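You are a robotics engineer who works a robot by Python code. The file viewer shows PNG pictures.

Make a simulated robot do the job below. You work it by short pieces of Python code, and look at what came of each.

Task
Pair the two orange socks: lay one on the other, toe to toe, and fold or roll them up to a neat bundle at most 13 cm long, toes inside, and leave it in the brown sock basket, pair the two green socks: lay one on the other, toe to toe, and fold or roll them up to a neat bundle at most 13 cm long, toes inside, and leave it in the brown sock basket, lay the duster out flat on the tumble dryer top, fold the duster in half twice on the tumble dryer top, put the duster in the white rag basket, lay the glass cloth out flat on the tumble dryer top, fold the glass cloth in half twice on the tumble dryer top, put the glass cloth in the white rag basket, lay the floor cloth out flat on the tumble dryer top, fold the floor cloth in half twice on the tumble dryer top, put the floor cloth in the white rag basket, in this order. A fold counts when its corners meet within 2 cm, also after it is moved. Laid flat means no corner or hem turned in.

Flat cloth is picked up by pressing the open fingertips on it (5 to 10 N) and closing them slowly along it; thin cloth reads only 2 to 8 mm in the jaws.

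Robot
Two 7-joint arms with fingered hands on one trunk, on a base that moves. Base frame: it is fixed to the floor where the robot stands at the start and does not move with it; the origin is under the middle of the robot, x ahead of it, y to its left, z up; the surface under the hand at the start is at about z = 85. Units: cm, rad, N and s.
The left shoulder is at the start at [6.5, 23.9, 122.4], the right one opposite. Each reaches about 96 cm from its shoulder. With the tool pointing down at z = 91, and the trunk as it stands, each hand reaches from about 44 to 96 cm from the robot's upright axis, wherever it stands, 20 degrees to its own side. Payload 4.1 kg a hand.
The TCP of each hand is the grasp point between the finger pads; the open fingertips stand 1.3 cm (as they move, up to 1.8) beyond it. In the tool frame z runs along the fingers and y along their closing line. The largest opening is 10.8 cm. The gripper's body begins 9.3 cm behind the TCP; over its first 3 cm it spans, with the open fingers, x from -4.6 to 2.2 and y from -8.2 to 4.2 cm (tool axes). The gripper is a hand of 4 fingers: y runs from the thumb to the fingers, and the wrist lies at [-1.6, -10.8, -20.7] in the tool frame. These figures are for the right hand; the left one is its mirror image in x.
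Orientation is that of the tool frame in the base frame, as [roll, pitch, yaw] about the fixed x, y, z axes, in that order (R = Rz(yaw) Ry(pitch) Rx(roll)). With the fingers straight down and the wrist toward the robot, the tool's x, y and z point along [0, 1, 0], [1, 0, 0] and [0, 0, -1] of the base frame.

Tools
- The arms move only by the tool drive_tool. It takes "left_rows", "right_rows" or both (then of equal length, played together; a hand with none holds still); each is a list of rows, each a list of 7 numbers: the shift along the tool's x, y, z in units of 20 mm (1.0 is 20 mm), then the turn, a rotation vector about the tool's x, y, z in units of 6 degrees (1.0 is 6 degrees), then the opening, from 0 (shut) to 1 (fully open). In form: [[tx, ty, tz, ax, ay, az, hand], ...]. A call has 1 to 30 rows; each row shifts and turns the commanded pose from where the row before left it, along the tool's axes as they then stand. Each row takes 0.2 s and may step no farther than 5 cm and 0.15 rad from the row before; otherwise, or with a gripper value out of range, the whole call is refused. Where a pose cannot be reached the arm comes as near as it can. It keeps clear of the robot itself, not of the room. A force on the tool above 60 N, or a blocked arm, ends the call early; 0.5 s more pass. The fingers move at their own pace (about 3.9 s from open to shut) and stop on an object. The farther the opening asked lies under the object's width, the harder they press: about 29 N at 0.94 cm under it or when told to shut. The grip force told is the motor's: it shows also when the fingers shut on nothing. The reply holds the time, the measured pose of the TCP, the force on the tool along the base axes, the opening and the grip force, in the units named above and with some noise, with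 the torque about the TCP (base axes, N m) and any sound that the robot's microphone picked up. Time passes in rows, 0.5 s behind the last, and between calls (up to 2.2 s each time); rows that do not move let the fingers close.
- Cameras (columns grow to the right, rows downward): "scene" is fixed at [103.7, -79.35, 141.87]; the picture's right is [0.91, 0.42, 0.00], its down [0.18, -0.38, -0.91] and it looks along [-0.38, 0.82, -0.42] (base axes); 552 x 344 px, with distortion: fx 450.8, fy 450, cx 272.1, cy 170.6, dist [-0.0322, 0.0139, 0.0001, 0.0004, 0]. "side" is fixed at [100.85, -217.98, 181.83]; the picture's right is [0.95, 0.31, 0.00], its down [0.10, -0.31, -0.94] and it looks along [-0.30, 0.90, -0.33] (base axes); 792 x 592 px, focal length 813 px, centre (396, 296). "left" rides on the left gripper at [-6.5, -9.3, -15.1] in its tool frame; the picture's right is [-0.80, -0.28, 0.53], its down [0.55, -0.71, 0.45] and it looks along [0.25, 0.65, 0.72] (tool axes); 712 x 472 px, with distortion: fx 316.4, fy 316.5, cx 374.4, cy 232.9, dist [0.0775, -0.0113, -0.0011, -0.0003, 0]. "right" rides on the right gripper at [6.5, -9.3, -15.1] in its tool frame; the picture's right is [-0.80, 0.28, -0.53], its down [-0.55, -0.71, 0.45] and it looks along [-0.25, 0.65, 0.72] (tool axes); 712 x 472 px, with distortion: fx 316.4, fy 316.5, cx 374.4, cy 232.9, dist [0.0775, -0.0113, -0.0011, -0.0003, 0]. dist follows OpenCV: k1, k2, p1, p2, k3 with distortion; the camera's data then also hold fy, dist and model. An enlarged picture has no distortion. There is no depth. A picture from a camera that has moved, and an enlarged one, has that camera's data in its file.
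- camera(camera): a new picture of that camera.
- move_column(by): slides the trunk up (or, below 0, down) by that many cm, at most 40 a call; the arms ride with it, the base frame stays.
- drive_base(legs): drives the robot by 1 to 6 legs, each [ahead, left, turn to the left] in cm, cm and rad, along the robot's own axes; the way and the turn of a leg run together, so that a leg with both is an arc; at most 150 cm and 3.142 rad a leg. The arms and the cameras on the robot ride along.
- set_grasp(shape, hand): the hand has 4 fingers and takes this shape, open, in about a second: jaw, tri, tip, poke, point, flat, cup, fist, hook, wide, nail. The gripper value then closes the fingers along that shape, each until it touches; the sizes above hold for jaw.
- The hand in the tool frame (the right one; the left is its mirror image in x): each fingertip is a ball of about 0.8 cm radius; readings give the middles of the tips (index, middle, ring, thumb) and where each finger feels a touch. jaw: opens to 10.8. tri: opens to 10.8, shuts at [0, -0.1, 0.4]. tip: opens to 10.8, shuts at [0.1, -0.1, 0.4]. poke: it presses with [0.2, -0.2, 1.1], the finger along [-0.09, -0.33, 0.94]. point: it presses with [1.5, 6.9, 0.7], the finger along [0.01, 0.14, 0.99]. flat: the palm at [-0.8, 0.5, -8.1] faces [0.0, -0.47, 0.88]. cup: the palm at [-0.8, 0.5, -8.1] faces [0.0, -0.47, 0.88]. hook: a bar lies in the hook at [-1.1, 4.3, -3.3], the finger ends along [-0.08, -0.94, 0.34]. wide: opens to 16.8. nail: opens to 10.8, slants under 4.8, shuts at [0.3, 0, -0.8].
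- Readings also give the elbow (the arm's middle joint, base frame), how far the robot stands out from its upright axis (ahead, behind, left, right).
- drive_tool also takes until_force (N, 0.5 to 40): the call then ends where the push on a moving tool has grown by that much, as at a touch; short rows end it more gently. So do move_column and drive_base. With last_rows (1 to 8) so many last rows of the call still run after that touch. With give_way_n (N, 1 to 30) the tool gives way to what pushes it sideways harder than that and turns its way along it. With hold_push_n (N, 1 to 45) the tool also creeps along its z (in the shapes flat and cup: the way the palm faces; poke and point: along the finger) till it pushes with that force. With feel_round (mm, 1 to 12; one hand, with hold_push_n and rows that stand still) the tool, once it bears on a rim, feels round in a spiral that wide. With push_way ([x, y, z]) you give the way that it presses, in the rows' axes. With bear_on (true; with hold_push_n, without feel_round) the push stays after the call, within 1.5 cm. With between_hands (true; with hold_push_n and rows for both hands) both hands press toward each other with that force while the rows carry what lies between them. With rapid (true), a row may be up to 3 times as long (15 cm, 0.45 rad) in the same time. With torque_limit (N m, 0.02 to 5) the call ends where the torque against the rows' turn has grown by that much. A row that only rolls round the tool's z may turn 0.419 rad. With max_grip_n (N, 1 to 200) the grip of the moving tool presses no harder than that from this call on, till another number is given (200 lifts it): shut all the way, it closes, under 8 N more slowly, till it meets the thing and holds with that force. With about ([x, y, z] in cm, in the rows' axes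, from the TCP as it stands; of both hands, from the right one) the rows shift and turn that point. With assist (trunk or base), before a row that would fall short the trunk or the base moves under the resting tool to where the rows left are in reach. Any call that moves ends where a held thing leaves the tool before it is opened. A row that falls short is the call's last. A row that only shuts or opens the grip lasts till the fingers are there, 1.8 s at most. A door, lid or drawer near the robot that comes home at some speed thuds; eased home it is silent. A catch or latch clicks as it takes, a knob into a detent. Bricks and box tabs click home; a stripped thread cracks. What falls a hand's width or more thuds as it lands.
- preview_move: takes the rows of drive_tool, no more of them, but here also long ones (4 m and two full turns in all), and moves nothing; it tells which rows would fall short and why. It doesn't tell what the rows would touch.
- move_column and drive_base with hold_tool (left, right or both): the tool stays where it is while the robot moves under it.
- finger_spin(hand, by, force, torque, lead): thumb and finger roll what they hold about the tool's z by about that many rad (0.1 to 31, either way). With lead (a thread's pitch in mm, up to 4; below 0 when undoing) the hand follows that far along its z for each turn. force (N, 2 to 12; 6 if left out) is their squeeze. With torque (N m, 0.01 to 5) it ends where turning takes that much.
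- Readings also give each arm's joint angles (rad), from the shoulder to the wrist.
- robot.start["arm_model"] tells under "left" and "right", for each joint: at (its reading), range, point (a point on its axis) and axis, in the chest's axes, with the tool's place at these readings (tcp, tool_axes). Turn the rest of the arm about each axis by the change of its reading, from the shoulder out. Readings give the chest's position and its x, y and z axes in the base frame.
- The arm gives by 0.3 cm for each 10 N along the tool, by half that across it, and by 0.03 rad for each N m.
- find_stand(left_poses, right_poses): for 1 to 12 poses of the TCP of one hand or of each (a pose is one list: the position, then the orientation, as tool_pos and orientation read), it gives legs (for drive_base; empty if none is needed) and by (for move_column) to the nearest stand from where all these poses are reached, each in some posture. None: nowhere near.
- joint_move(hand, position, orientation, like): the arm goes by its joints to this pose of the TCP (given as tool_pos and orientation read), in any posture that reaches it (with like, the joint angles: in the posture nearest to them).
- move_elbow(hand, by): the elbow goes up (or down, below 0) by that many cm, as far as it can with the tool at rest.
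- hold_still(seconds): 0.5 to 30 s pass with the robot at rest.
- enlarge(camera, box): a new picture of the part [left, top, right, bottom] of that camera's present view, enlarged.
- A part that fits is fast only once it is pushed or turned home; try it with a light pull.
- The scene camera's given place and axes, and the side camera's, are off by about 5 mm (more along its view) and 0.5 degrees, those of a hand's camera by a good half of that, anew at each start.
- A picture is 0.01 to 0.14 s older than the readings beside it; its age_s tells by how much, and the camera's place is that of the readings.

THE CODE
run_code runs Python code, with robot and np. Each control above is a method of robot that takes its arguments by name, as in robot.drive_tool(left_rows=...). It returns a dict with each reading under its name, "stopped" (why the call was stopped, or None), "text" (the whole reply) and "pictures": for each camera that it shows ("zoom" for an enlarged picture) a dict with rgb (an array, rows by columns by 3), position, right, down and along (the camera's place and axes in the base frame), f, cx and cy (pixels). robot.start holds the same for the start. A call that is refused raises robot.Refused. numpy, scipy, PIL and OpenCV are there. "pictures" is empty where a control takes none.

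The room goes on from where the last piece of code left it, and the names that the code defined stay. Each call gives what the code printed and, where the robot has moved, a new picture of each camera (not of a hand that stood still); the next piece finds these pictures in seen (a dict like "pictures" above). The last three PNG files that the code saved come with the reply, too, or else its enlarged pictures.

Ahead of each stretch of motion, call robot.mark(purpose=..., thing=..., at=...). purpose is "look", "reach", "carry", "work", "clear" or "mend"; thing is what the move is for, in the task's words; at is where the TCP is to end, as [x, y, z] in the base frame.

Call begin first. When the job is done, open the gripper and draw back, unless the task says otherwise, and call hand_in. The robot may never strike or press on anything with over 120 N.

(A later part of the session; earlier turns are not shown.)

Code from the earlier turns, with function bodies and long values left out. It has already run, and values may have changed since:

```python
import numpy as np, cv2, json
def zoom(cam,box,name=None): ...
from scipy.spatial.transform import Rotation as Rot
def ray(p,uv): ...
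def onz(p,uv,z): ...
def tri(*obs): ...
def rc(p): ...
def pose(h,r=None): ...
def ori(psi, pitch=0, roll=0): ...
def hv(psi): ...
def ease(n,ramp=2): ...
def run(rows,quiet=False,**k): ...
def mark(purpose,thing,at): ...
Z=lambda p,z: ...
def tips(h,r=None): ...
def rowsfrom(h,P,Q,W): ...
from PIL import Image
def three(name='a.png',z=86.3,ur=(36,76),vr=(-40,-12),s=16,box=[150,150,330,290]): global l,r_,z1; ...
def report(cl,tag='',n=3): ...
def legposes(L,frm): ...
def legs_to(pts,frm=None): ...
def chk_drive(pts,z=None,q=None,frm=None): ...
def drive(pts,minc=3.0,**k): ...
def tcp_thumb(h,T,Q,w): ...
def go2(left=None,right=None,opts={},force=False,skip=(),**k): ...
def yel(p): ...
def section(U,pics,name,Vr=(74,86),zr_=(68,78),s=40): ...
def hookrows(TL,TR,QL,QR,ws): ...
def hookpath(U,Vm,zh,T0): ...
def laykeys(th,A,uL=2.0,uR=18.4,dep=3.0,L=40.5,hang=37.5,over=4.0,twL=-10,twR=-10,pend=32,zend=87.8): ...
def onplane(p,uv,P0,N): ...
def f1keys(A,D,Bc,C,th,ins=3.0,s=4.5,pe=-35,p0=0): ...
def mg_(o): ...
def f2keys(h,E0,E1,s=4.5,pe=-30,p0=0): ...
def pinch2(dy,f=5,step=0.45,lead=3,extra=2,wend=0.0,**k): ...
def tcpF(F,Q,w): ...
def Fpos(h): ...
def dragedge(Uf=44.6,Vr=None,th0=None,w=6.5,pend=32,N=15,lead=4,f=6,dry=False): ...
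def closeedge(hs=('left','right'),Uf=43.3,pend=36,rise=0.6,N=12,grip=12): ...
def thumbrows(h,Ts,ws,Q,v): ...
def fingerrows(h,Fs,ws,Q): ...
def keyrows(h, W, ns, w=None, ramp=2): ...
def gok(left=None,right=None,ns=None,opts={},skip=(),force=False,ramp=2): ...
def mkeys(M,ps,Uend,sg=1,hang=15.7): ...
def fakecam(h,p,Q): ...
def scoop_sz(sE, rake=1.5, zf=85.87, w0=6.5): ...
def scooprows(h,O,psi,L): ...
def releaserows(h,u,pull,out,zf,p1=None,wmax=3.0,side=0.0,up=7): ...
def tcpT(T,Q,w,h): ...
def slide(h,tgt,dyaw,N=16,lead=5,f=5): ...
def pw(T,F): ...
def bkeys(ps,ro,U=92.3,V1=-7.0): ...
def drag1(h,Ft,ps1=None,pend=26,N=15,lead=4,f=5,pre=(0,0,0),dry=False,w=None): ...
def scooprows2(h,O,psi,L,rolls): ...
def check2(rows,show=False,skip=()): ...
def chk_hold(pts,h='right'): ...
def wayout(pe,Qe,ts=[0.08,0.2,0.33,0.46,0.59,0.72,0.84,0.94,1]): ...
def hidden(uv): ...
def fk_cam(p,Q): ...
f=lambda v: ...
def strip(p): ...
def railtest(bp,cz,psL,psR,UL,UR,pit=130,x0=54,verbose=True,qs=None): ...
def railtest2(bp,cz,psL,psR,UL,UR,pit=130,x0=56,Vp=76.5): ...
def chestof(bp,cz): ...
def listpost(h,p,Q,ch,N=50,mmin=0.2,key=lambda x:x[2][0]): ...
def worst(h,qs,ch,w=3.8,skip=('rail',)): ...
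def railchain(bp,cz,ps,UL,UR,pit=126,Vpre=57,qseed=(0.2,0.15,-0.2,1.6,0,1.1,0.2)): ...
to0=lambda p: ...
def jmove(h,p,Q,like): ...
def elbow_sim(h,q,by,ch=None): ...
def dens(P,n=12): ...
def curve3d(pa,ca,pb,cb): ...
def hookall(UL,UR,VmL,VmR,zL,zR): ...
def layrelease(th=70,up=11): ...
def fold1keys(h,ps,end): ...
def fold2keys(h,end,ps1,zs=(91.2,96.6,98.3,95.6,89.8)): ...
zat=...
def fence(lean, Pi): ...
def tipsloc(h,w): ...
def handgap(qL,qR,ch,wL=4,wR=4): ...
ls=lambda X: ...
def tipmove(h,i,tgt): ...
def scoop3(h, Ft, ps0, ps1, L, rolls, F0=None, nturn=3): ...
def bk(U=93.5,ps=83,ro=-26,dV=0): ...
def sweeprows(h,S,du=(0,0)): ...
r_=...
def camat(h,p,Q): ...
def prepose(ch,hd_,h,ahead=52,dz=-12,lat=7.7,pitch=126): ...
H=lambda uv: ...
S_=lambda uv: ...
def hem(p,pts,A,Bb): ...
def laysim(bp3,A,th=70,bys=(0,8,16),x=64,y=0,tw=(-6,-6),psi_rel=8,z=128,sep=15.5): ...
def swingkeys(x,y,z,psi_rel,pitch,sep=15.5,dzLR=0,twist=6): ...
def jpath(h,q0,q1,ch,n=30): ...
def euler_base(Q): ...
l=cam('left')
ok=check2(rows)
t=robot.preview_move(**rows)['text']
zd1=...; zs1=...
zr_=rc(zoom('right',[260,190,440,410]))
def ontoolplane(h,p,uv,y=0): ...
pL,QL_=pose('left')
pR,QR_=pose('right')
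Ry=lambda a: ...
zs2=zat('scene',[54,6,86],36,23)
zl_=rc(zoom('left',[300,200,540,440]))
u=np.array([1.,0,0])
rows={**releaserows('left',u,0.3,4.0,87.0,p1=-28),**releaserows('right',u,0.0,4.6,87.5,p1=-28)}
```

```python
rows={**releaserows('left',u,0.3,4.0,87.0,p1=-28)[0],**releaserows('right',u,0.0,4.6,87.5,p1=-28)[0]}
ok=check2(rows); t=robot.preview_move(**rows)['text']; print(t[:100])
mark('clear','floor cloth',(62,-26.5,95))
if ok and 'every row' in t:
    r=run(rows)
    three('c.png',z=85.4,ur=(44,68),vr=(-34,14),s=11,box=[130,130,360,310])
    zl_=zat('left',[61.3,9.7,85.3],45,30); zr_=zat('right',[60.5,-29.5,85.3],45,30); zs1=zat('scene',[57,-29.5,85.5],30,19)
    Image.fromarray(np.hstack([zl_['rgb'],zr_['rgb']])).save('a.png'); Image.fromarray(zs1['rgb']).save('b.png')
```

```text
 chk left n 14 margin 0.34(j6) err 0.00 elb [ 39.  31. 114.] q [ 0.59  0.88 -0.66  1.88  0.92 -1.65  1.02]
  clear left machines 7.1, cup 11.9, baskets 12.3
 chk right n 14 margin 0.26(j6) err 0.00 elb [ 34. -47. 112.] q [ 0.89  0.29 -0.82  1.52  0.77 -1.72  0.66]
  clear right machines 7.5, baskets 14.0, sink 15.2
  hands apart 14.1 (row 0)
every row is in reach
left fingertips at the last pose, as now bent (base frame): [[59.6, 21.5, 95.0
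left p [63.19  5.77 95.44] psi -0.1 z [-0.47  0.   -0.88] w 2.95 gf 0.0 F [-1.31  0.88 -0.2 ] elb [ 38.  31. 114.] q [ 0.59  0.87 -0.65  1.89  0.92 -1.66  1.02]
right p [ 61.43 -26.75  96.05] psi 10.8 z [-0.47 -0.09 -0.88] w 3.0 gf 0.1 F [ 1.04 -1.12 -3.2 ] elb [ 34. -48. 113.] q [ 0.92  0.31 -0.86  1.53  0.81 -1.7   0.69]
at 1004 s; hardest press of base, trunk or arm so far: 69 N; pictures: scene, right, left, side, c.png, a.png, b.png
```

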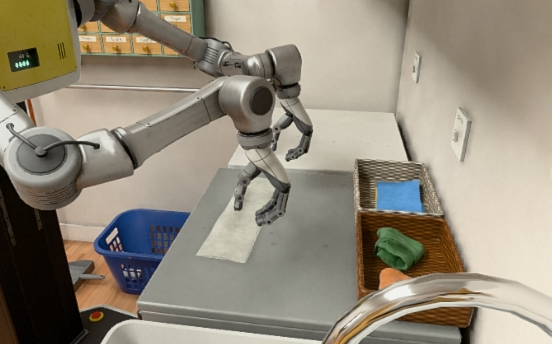

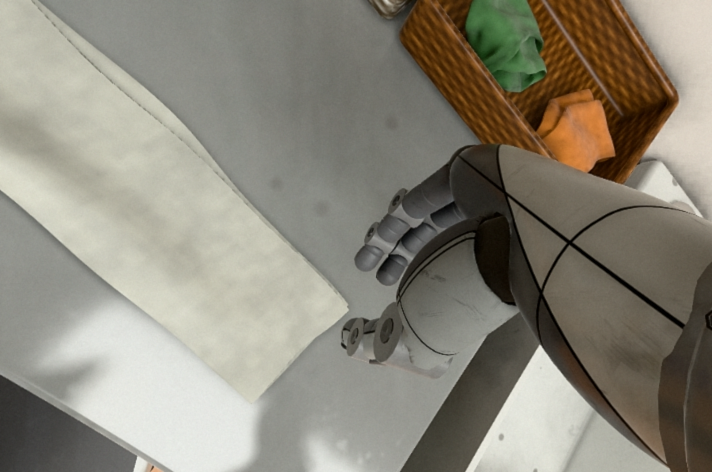

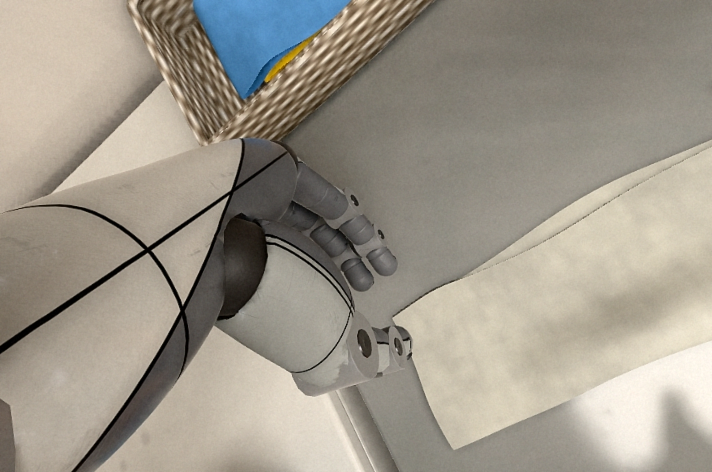

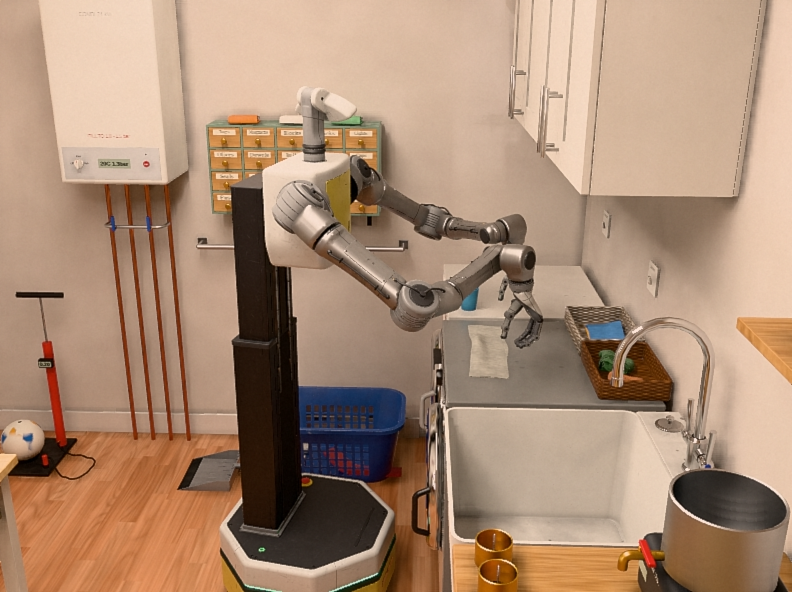

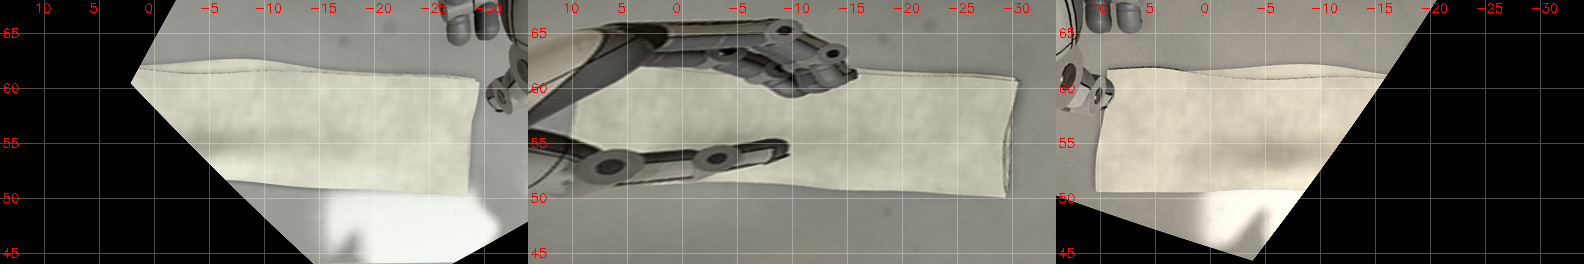

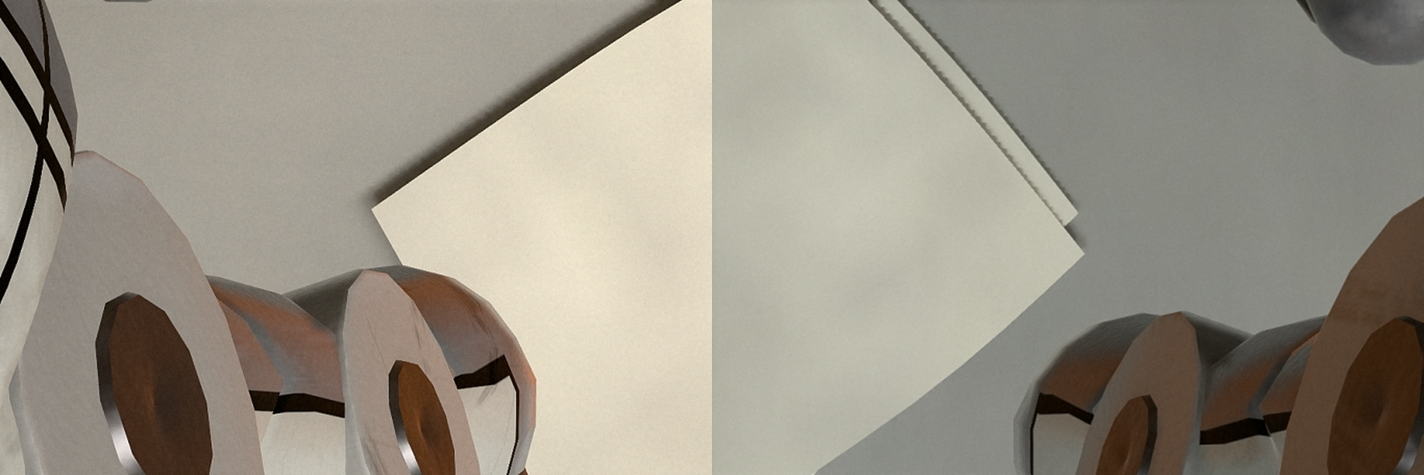

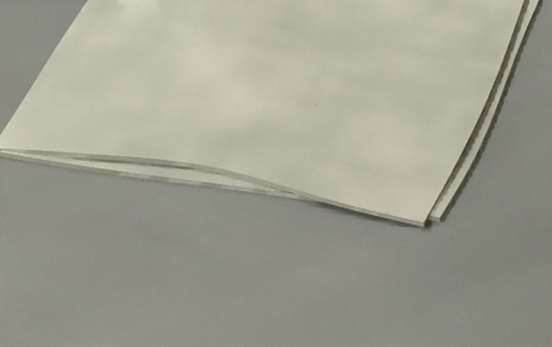

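```python
QLs=ori(-62,-4); QRs=ori(8,-4)
pLs=tcpF((56.3,2.9,86.2),QLs,6.5); pRs=tcpF((56.2,-22.6,86.2),QRs,6.5)
mark('reach','floor cloth',pLs)
r=gok(left=[(Z((pose('left')[0]+pLs)/2,94),ori(-32,-15),4.8),(pLs+[0,0,2.2],ori(-58,-5),6.5),(pLs,QLs,6.5)],right=[(Z((pose('right')[0]+pRs)/2,94),ori(9,-15),4.8),(pRs+[0,0,2.2],ori(8,-5),6.5),(pRs,QRs,6.5)],ns=[5,4,2])
if r:
    print(tips('left'),tips('right'))
    three('c.png',z=85.4,ur=(44,68),vr=(-34,14),s=11,box=[130,130,360,310])
```

```text
chk left n 13 margin 0.35(j4) err 0.00 elb [ 28.  40. 115.] q [ 0.23  1.09 -0.74  2.1   0.92 -0.85 -0.01]
  clear left machines 8.2, cup 9.0, panel 14.9
 chk right n 13 margin 0.32(j6) err 0.00 elb [ 21. -52. 103.] q [ 0.51  0.4  -1.08  1.91  0.16 -1.4   0.96]
  clear right machines 8.2, panel 13.0, sink 14.6
  hands apart 15.0 (row 0)
  step 1.9 cm 7.0 deg
left p [54.35  6.45 87.  ] psi -62.1 z [-0.04  0.06 -1.  ] w 6.37 gf 0.1 F [-2.33 -0.18  1.2 ] elb [ 28.  40. 115.] q [ 0.25  1.09 -0.75  2.1   0.93 -0.85 -0.  ]
right p [ 52.24 -23.12  86.85] psi 8.1 z [-0.07 -0.01 -1.  ] w 6.44 gf 0.1 F [ 1.55  0.71 -1.  ] elb [ 21. -52. 103.] q [ 0.51  0.39 -1.08  1.9   0.16 -1.39  0.96]
[[55.39  2.55 86.3 ]
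 [57.03  3.38 86.29]
 [58.8   4.11 86.74]
 [52.81 10.19 87.06]] [[ 56.   -21.67  86.16]
 [ 56.27 -23.54  86.15]
 [ 56.64 -25.21  86.6 ]
 [ 48.3  -24.1   86.84]]
at 1007 s; hardest press of base, trunk or arm so far: 69 N; pictures: scene, right, left, side, c.png
```

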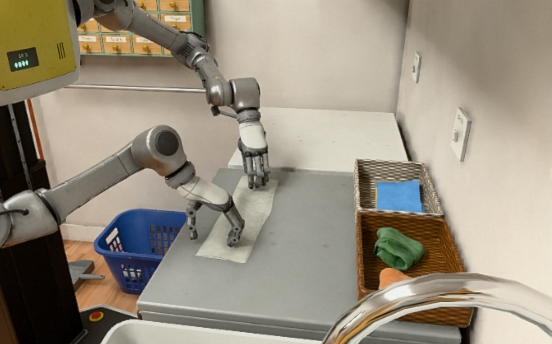

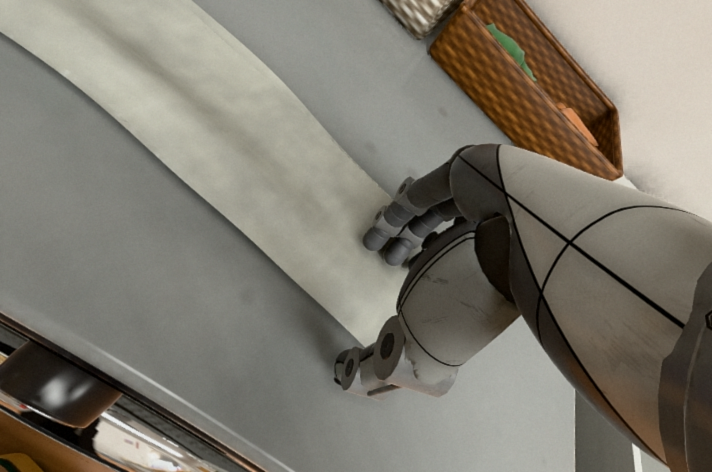

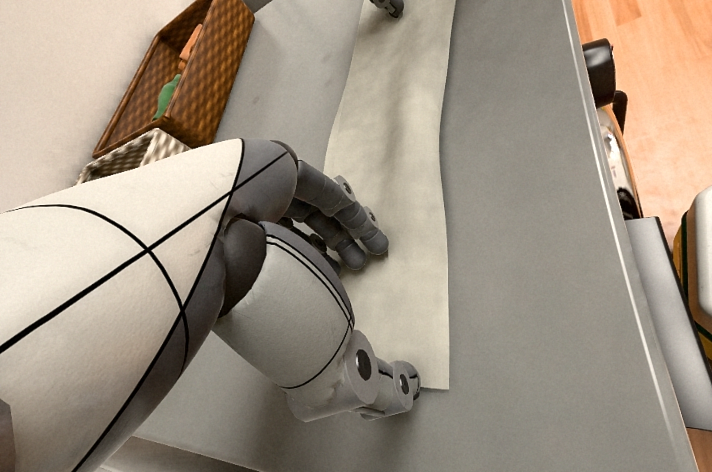

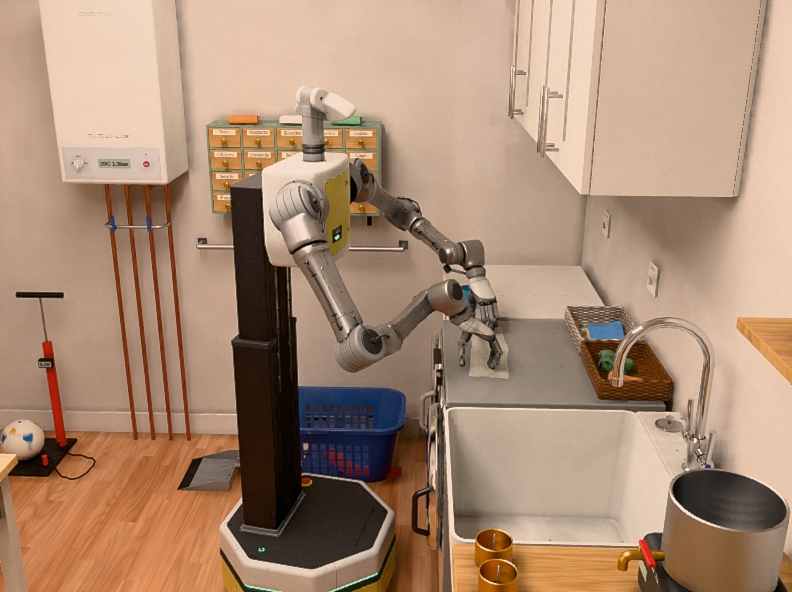

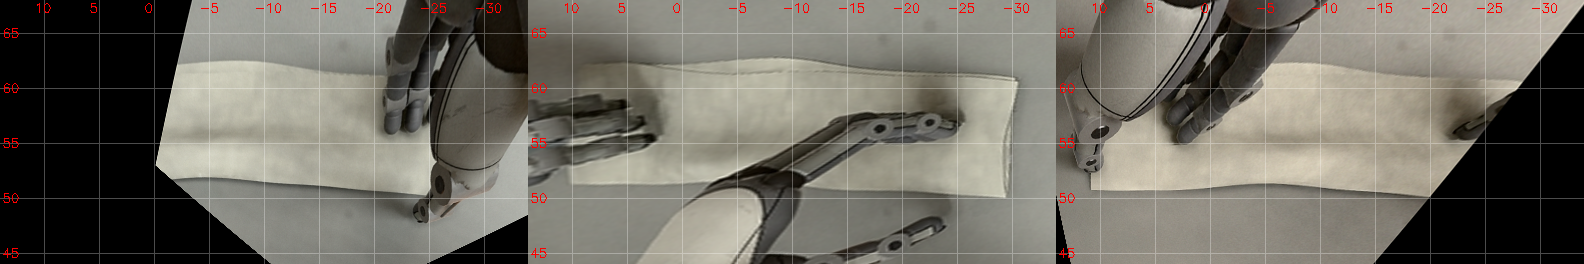

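```python
def drag2(lead_h,Ft,dyaw,ps1,pend=24,N=16,lead=3,f=5,w=6.5,dry=False):
    oh='right' if lead_h=='left' else 'left'; F0={h:Fpos(h) for h in ('left','right')}; ts=list(ease(N,3))+[1]; rows={}
    for h in (lead_h,oh):
        p0,Q0=pose(h); loc=Q0.T@(F0[h]-p0); ps0=np.degrees(np.arctan2(Q0[1,1],Q0[0,1])); pi0=np.degrees(np.arcsin(Q0[2,1])); Fs=[];pss=[]
        for t in ts:
            a=F0[lead_h][:2]+(np.array(Ft)-F0[lead_h][:2])*t; R=Rot.from_euler('z',dyaw*t,degrees=True).as_matrix()[:2,:2]
            Fs.append(Z(a+R@(F0[h]-F0[lead_h])[:2],F0[h][2])); pss.append(ps0+(ps1[h]-ps0)*t)
        M=len(ts)
        if h==lead_h:
            i0=next(i for i,(x,a) in enumerate(zip(Fs,pss)) if x[0]-(w+1.6)*np.cos(np.radians(a))<41.9); pis=[pi0+(pend-pi0)*np.clip((i-i0+1)/(M-i0),0,1) for i in range(M)]; print('i0',i0,M)
        else: pis=[pi0]*M
        Qs=[ori(a,b) for a,b in zip(pss,pis)]; q=ori(ps0,pi0)
        rows.update(rowsfrom(h,[F0[h]-q@loc]*lead+[x-k@loc for x,k in zip(Fs,Qs)],[q]*lead+Qs,[w]*(M+lead)))
    ok=check2(rows); t=robot.preview_move(**rows)['text']; print(t[:80],{k:np.abs(np.array(v))[:,:6].max(0).round(2) for k,v in rows.items()})
    if ok and 'every row' in t and not dry: return run(rows,hold_push_n=f)
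mark('work','floor cloth',(42.3,5,85))
r=drag2('left',(45.1,2.6),49,{'left':-41,'right':42},lead=4)
if r:
    print(tips('left'),tips('right'))
    three('c.png',z=85.4,ur=(32,78),vr=(-28,16),s=11,box=[130,130,360,310])
    zd1=zat('side',[42,6,85],30,22); Image.fromarray(zd1['rgb']).save('b.png')
```

```text
i0 11 17
 chk left n 21 margin 0.18(j4) err 0.00 elb [  2.  36. 108.] q [-0.5   0.76 -0.49  2.19  0.07 -0.31  0.32]
  clear left machines 5.6, panel 7.4, cup 9.2
 chk right n 21 margin 0.61(j4) err 0.00 elb [ 31. -49. 110.] q [ 0.82  0.34 -1.16  1.56  0.66 -1.01  0.39]
  clear right machines 8.2, panel 13.1, sink 14.7
  hands apart 18.3 (row 16)
every row is in reach
left fingertips at the last pose, as now bent (base frame) {'left_rows': array([0.43, 0.3 , 0.19, 0.78, 0.03, 0.27]), 'right_rows': array([0.23, 0.48, 0.03, 0.  , 0.03, 0.43])}
left p [42.2   5.13 84.71] psi -41.0 z [ 0.31 -0.27 -0.91] w 6.38 gf 0.0 F [-1.69 -0.46  1.6 ] elb [  2.  36. 107.] q [-0.5   0.75 -0.49  2.18  0.09 -0.29  0.3 ]
right p [ 61.44 -16.85  86.63] psi 41.4 z [-0.04 -0.03 -1.  ] w 6.52 gf 0.1 F [-0.99 -5.02  7.7 ] elb [ 31. -49. 109.] q [ 0.81  0.33 -1.15  1.55  0.64 -0.99  0.39]
[[44.48  2.04 86.03]
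 [45.67  3.28 85.98]
 [46.91  4.8  86.47]
 [39.68  7.81 82.88]] [[ 63.78 -13.56  86.01]
 [ 65.02 -14.78  86.16]
 [ 66.27 -16.18  86.46]
 [ 58.69 -19.84  86.54]]
at 1012 s; hardest press of base, trunk or arm so far: 69 N; pictures: scene, right, left, side, c.png, b.png
```

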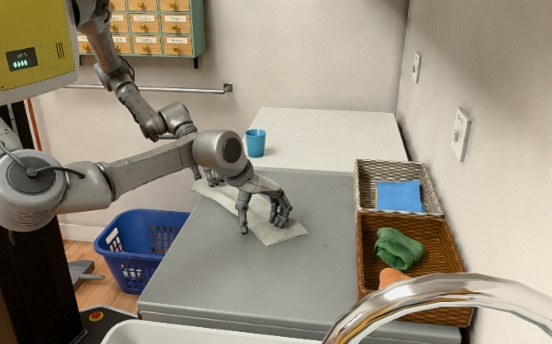

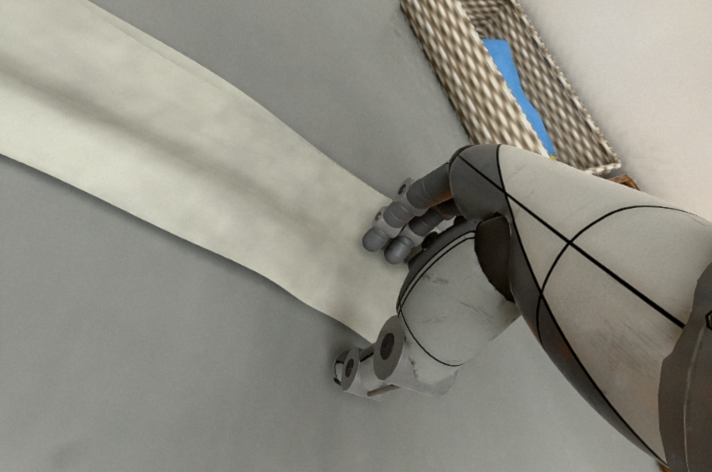

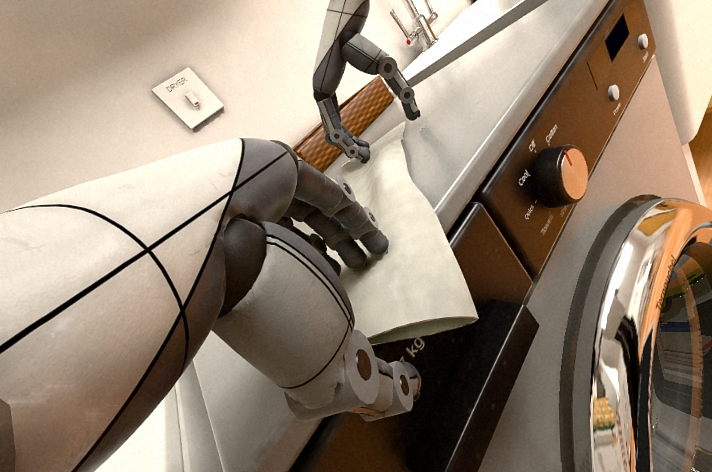

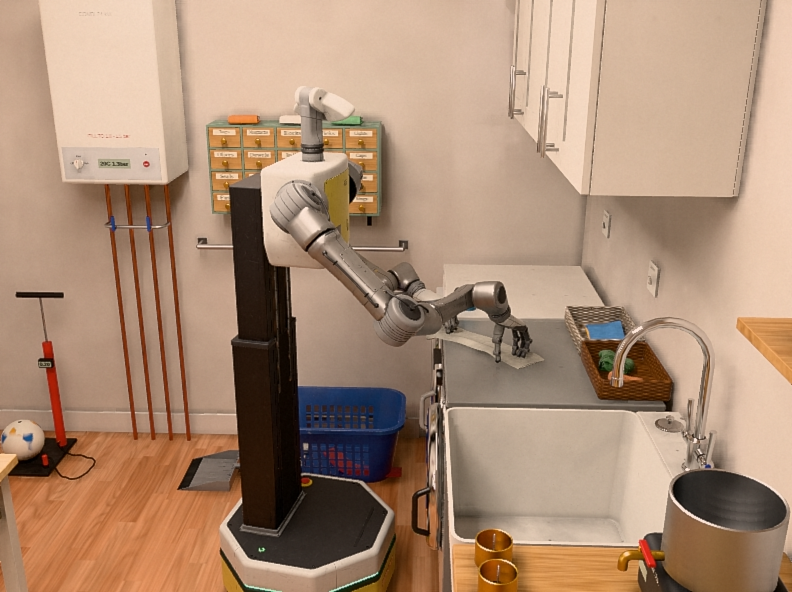

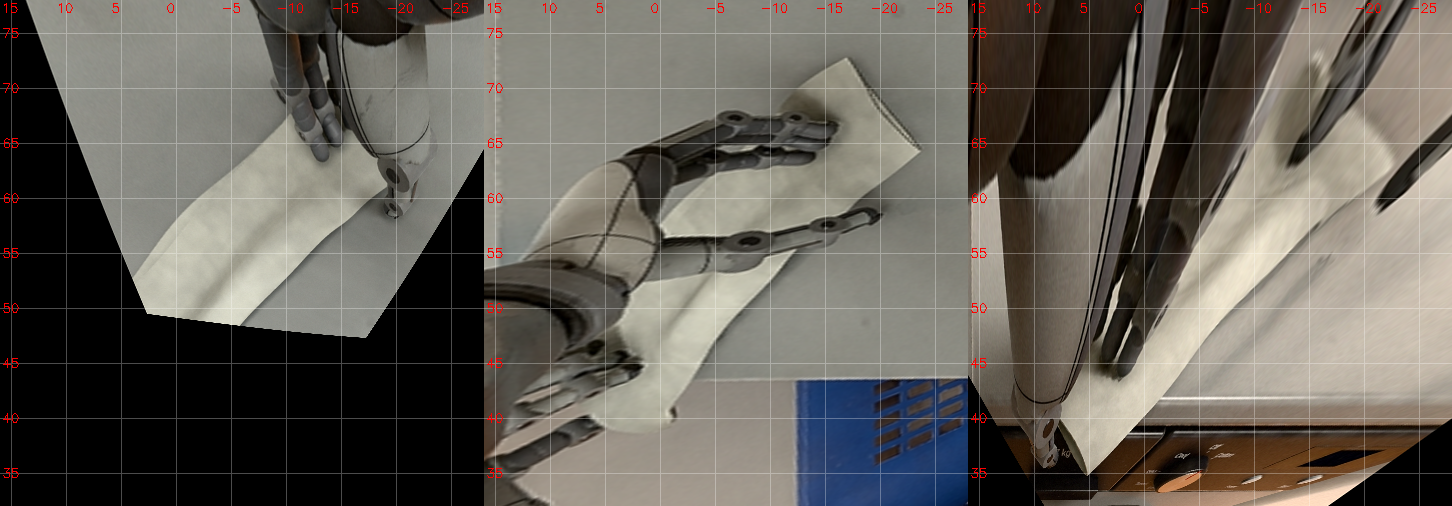

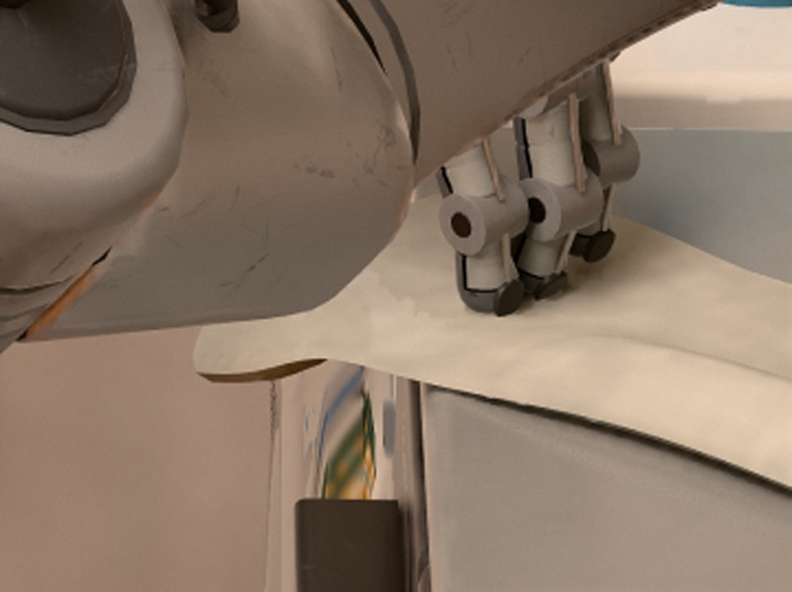

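```python
L5_=[pw((-1.9,82.6),(5.0,85.98)),pw((-1.2,82.3),(5.0,86.05)),pw((-0.55,82.15),(5.0,86.35)),(-0.1,82.2,43,5.0),(0.1,82.7,47,4.45),(0.25,83.35,50,3.9),(0.35,84.0,51,3.35),(0.5,84.5,51,2.8),(0.7,85.0,50,2.25),(0.85,85.4,48,1.7),(1.0,85.7,46,1.15),(1.1,85.9,44,0.6),(1.1,86,42,0),(1.1,86,42,0),(1.1,86,42,0)]
rows,P,Qs,T=scoop3('left',Fpos('left')[:2],-41,-41,L5_,[0]*15)
print(T.round(1).tolist()); ok=check2(rows); t=robot.preview_move(**rows)['text']; print(t[:80])
mark('reach','floor cloth',P[-1])
if ok and 'every row' in t:
    r=run(rows,max_grip_n=12); print(tips('left'))
    zd1=zat('side',[42,6,86],30,22); Image.fromarray(zd1['rgb']).save('b.png'); zl_=rc(zoom('left',[290,180,560,400])); Image.fromarray(zl_['rgb']).save('a.png')
    three('c.png',z=85.4,ur=(32,78),vr=(-28,16),s=11,box=[130,130,360,310])
```

```text
[[39.9, 7.2, 82.6], [40.4, 6.7, 82.3], [40.9, 6.3, 82.2], [41.2, 6.0, 82.2], [41.4, 5.9, 82.7], [41.5, 5.8, 83.4], [41.6, 5.7, 84.0], [41.7, 5.6, 84.5], [41.8, 5.5, 85.0], [41.9, 5.4, 85.4], [42.1, 5.3, 85.7], [42.1, 5.2, 85.9], [42.1, 5.2, 86.0], [42.1, 5.2, 86.0], [42.1, 5.2, 86.0]]
 chk left n 15 margin 0.36(j4) err 0.00 elb [ -2.  34. 107.] q [-0.57  0.67 -0.43  2.06  0.09  0.13  0.22]
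  clear left machines 4.1, panel 5.0, doors 9.6
  hands apart 19.4 (row 0)
every row is in reach
left fingertips at the last pose, as now bent (base frame)
left p [42.55  4.93 86.73] psi -41.4 z [ 0.51 -0.44 -0.74] w 0.0 gf 12.2 F [-2.56  0.51  5.2 ] elb [ -2.  34. 107.] q [-0.56  0.67 -0.44  2.06  0.09  0.13  0.21]
[[42.16  3.88 86.54]
 [43.75  5.09 86.76]
 [44.34  6.96 86.6 ]
 [42.15  5.35 85.64]]
at 1016 s; hardest press of base, trunk or arm so far: 69 N; pictures: scene, left, side, b.png, a.png, c.png
```

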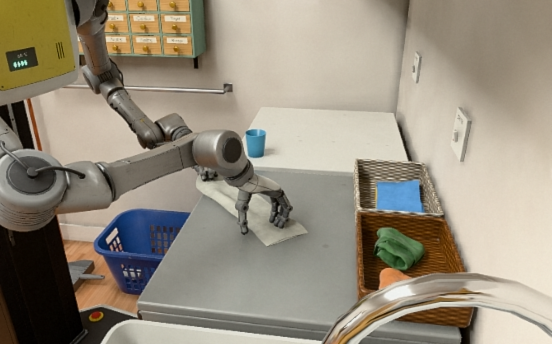

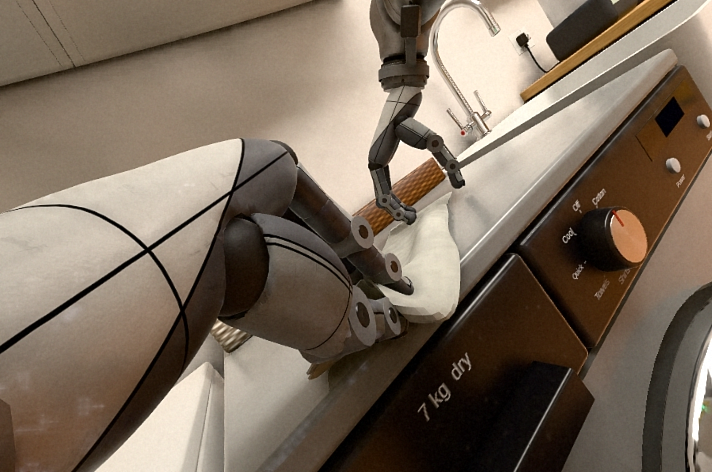

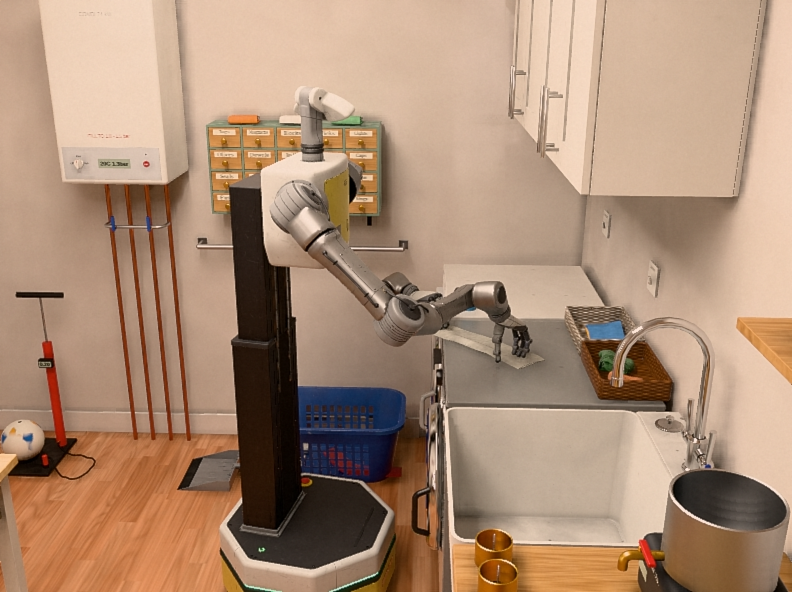

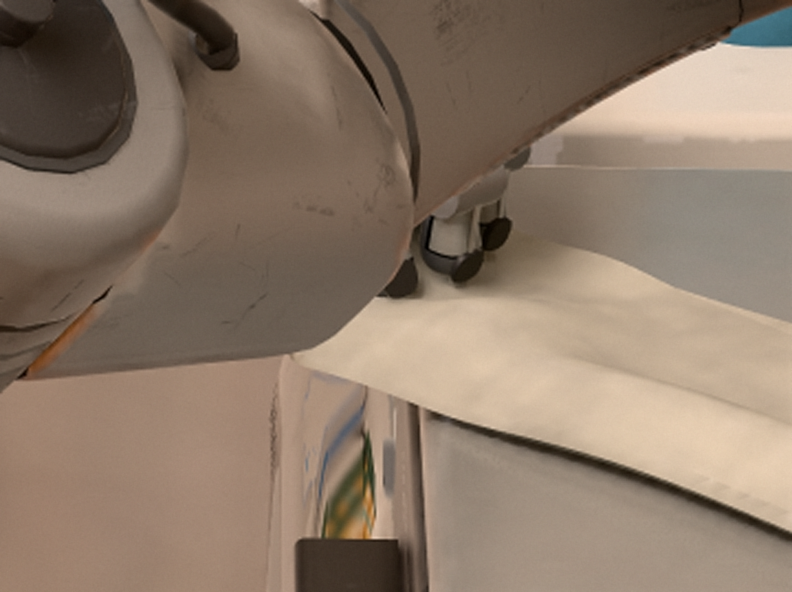

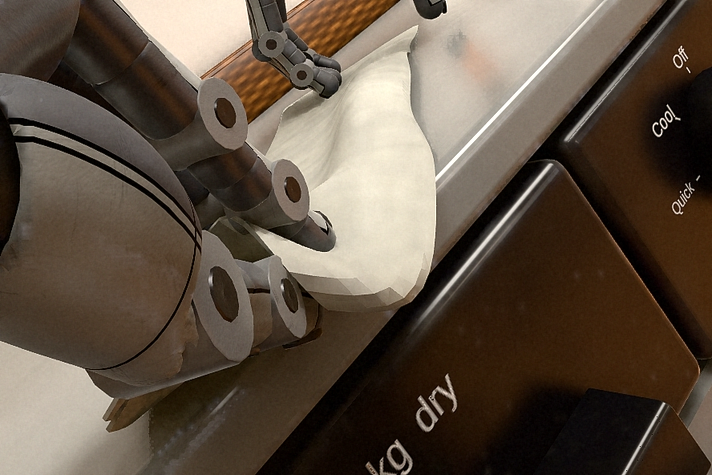

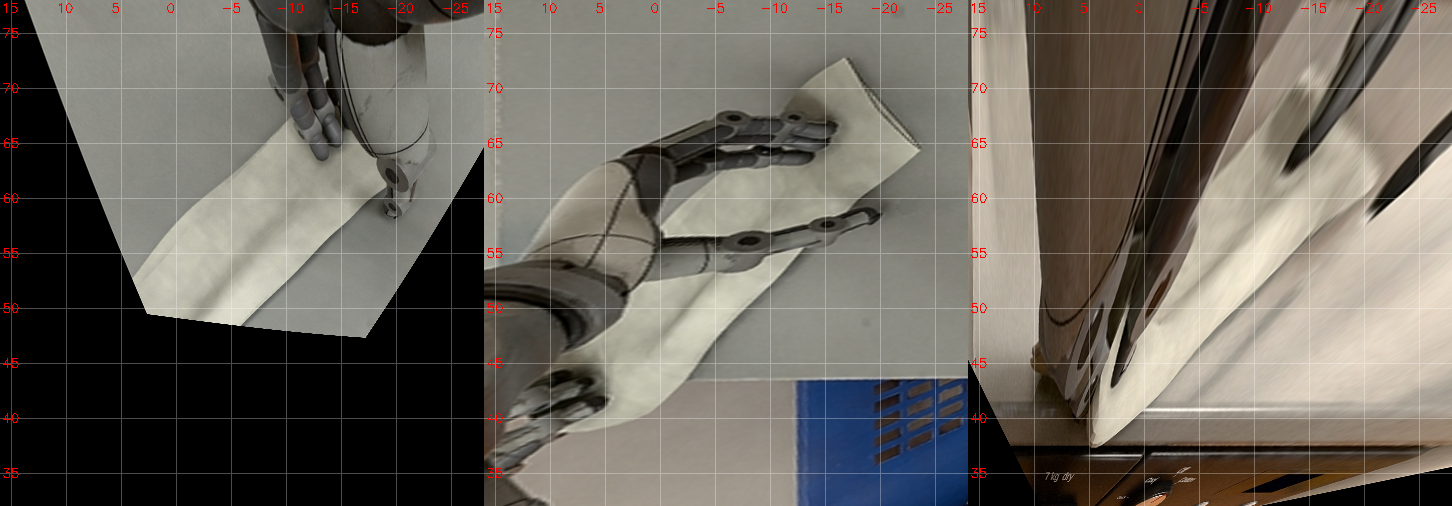

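```python
el=hv(-44); es=hv(46); Cf=np.array([72.3,-16.4,85.])
end=Z(Cf-5.3*es-3.9*el,89.6); print(end)
KL=fold2keys('left',end,-44,zs=(91.2,96.6,98.3,95.6,89.6))
pR,QR_=pose('right')
KR=[(pR+[0,-0.3,3.5],ori(43,-3),6.5),((61.5,-25,96.5),ori(54,0),6.5),((62.5,-33,99.5),ori(67,3),6.5),((63,-36,100),ori(72,4),6.5),((63,-36.2,100),ori(72,4),6.5)]
mark('work','floor cloth',end)
r=gok(left=KL,right=KR,ns=[3,5,5,5,5])
if r:
    print(tips('left'))
    X=Cf-4*es-1*el+[0,0,2]
    zs1=zat('scene',X,45,28); zd1=zat('side',X,36,27); zr_=zat('right',X,90,60)
    Image.fromarray(zs1['rgb']).resize((1104,694),Image.LANCZOS).save('a.png'); Image.fromarray(zr_['rgb']).save('b.png')
    three('c.png',z=85.4,ur=(46,78),vr=(-28,4),s=16,box=[180,150,350,290])
```

```text
[ 65.81 -17.5   89.6 ]
 chk left n 25 margin 0.05(j4) err 0.00 elb [ 47.   5. 116.] q [ 1.01  0.28 -0.98  1.11  1.   -1.58  0.31]
  clear left machines 6.5, panel 7.8, baskets 9.3
 chk right n 25 margin 0.73(j2) err 0.00 elb [ 29. -63. 121.] q [ 0.96  0.78 -0.92  1.61  1.62 -1.05 -0.65]
  clear right machines 8.2, sink 12.7, tap 17.1
  hands apart 2.8 (row 24)
  step 2.3 cm 4.4 deg
left p [ 65.85 -17.47  89.5 ] psi -43.9 z [-0.47  0.45 -0.76] w 0.0 gf 12.3 F [-3.06  1.68  0.  ] elb [ 47.   5. 115.] q [ 1.    0.29 -0.96  1.14  0.98 -1.6   0.33]
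right p [ 63.26 -36.23  99.76] psi 72.3 z [ 0.01  0.06 -1.  ] w 6.5 gf 0.0 F [ 0.82 -1.16 -4.8 ] elb [ 30. -63. 121.] q [ 0.95  0.76 -0.9   1.61  1.6  -1.09 -0.64]
[[ 65.03 -18.14  89.09]
 [ 66.53 -16.87  88.9 ]
 [ 67.62 -15.42  89.46]
 [ 64.92 -16.72  89.98]]
at 1022 s; hardest press of base, trunk or arm so far: 69 N; pictures: scene, right, left, side, a.png, b.png, c.png
```

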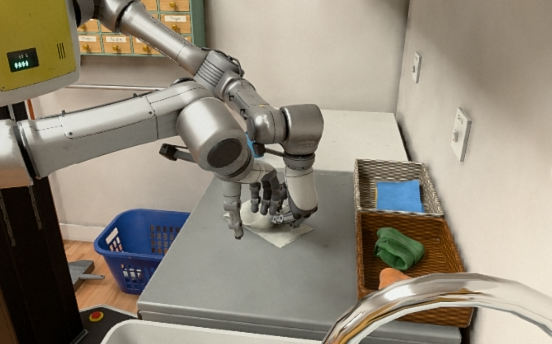

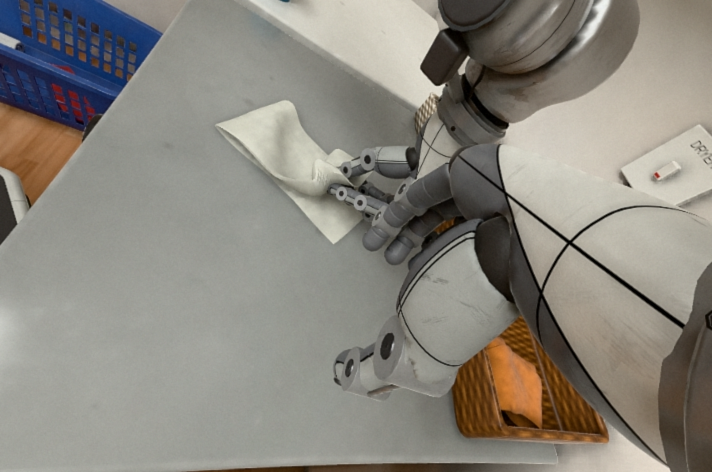

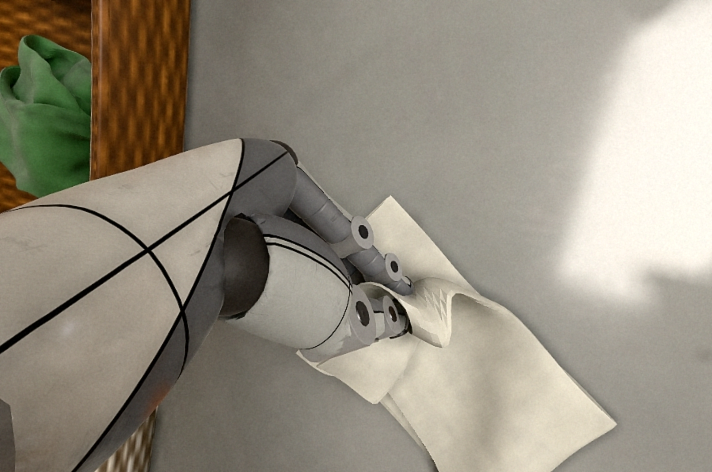

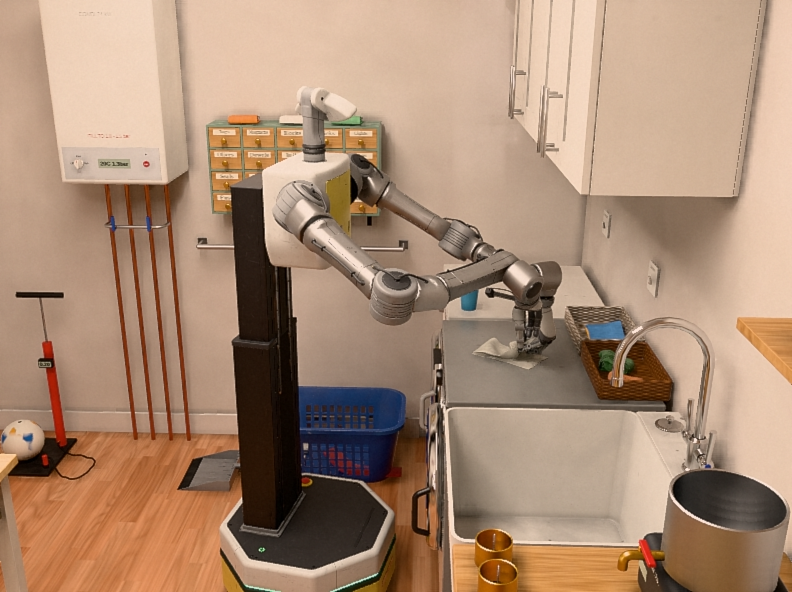

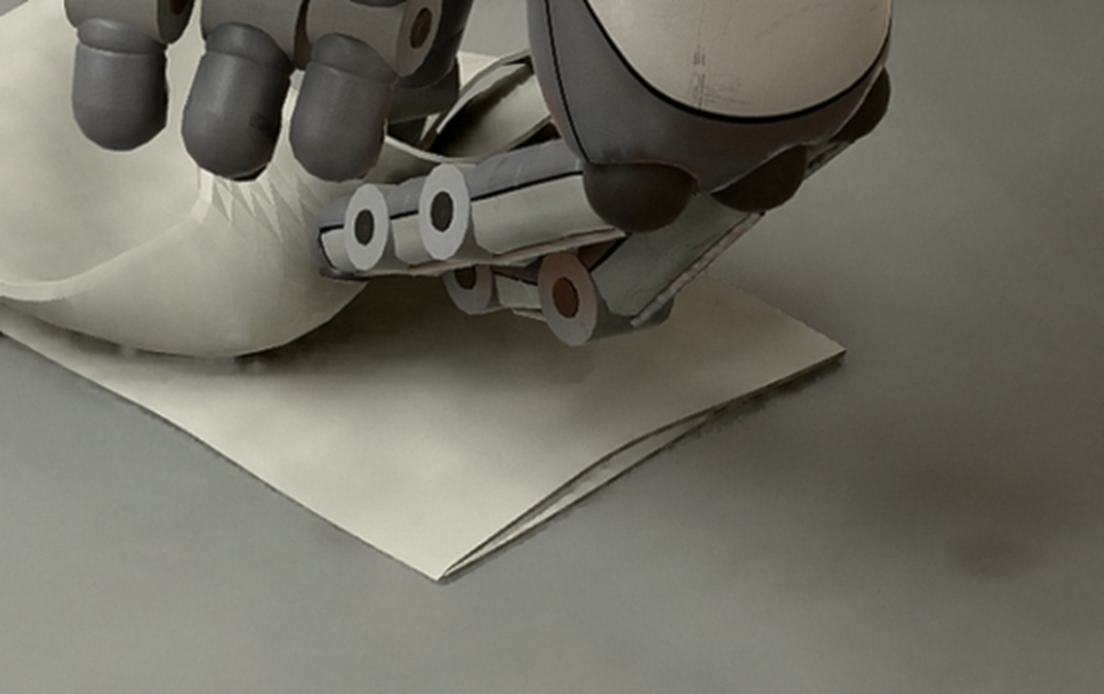

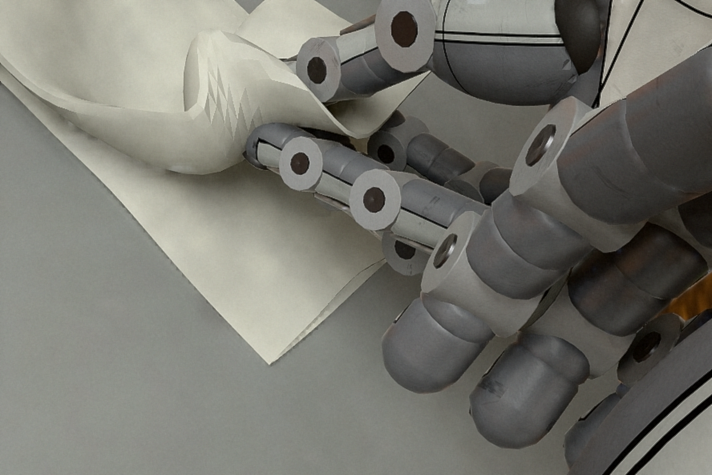

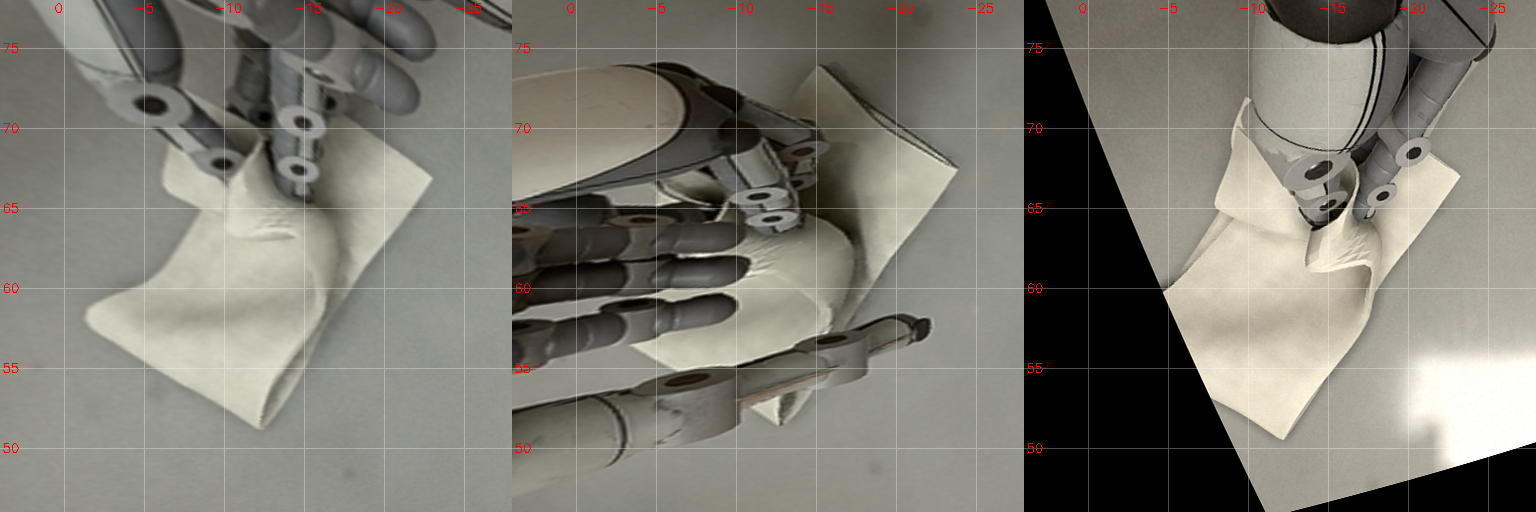

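```python
el=hv(-35); es=hv(55); p,Q=pose('left'); tgt=Z(p+1.7*el+1.5*es,88.7)
mark('work','floor cloth',tgt)
r=gok(left=[(tgt,ori(-36,-40),0)],ns=[4],skip=('hands',))
if r:
    print(tips('left'))
    X=np.array([69,-16,87.])
    zs1=zat('scene',X,45,28); zd1=zat('side',X,36,27); zr_=zat('right',X+[-2,1,0],105,70)
    Image.fromarray(np.vstack([cv2.resize(zs1['rgb'],(792,498)),zd1['rgb']])).save('a.png'); Image.fromarray(zr_['rgb']).save('b.png')
    three('c.png',z=85.4,ur=(46,78),vr=(-28,4),s=16,box=[180,150,350,290])
```

```text
chk left n 6 margin 0.41(j6) err 0.00 elb [ 47.   3. 116.] q [ 1.03  0.26 -0.94  0.99  0.99 -1.55  0.36]
  clear left baskets 6.6, machines 8.2, cup 19.2
  hands apart 2.5 (row 3)
  step 0.6 cm 2.0 deg
left p [ 68.13 -17.22  88.66] psi -36.4 z [-0.52  0.38 -0.76] w 0.0 gf 12.0 F [-1.24  0.03 -1.3 ] elb [ 47.   4. 116.] q [ 1.03  0.26 -0.94  0.98  0.99 -1.55  0.35]
[[ 67.4  -17.99  88.25]
 [ 68.73 -16.53  88.06]
 [ 69.62 -14.95  88.62]
 [ 67.11 -16.59  89.14]]
at 1024 s; hardest press of base, trunk or arm so far: 69 N; pictures: scene, left, side, a.png, b.png, c.png
```

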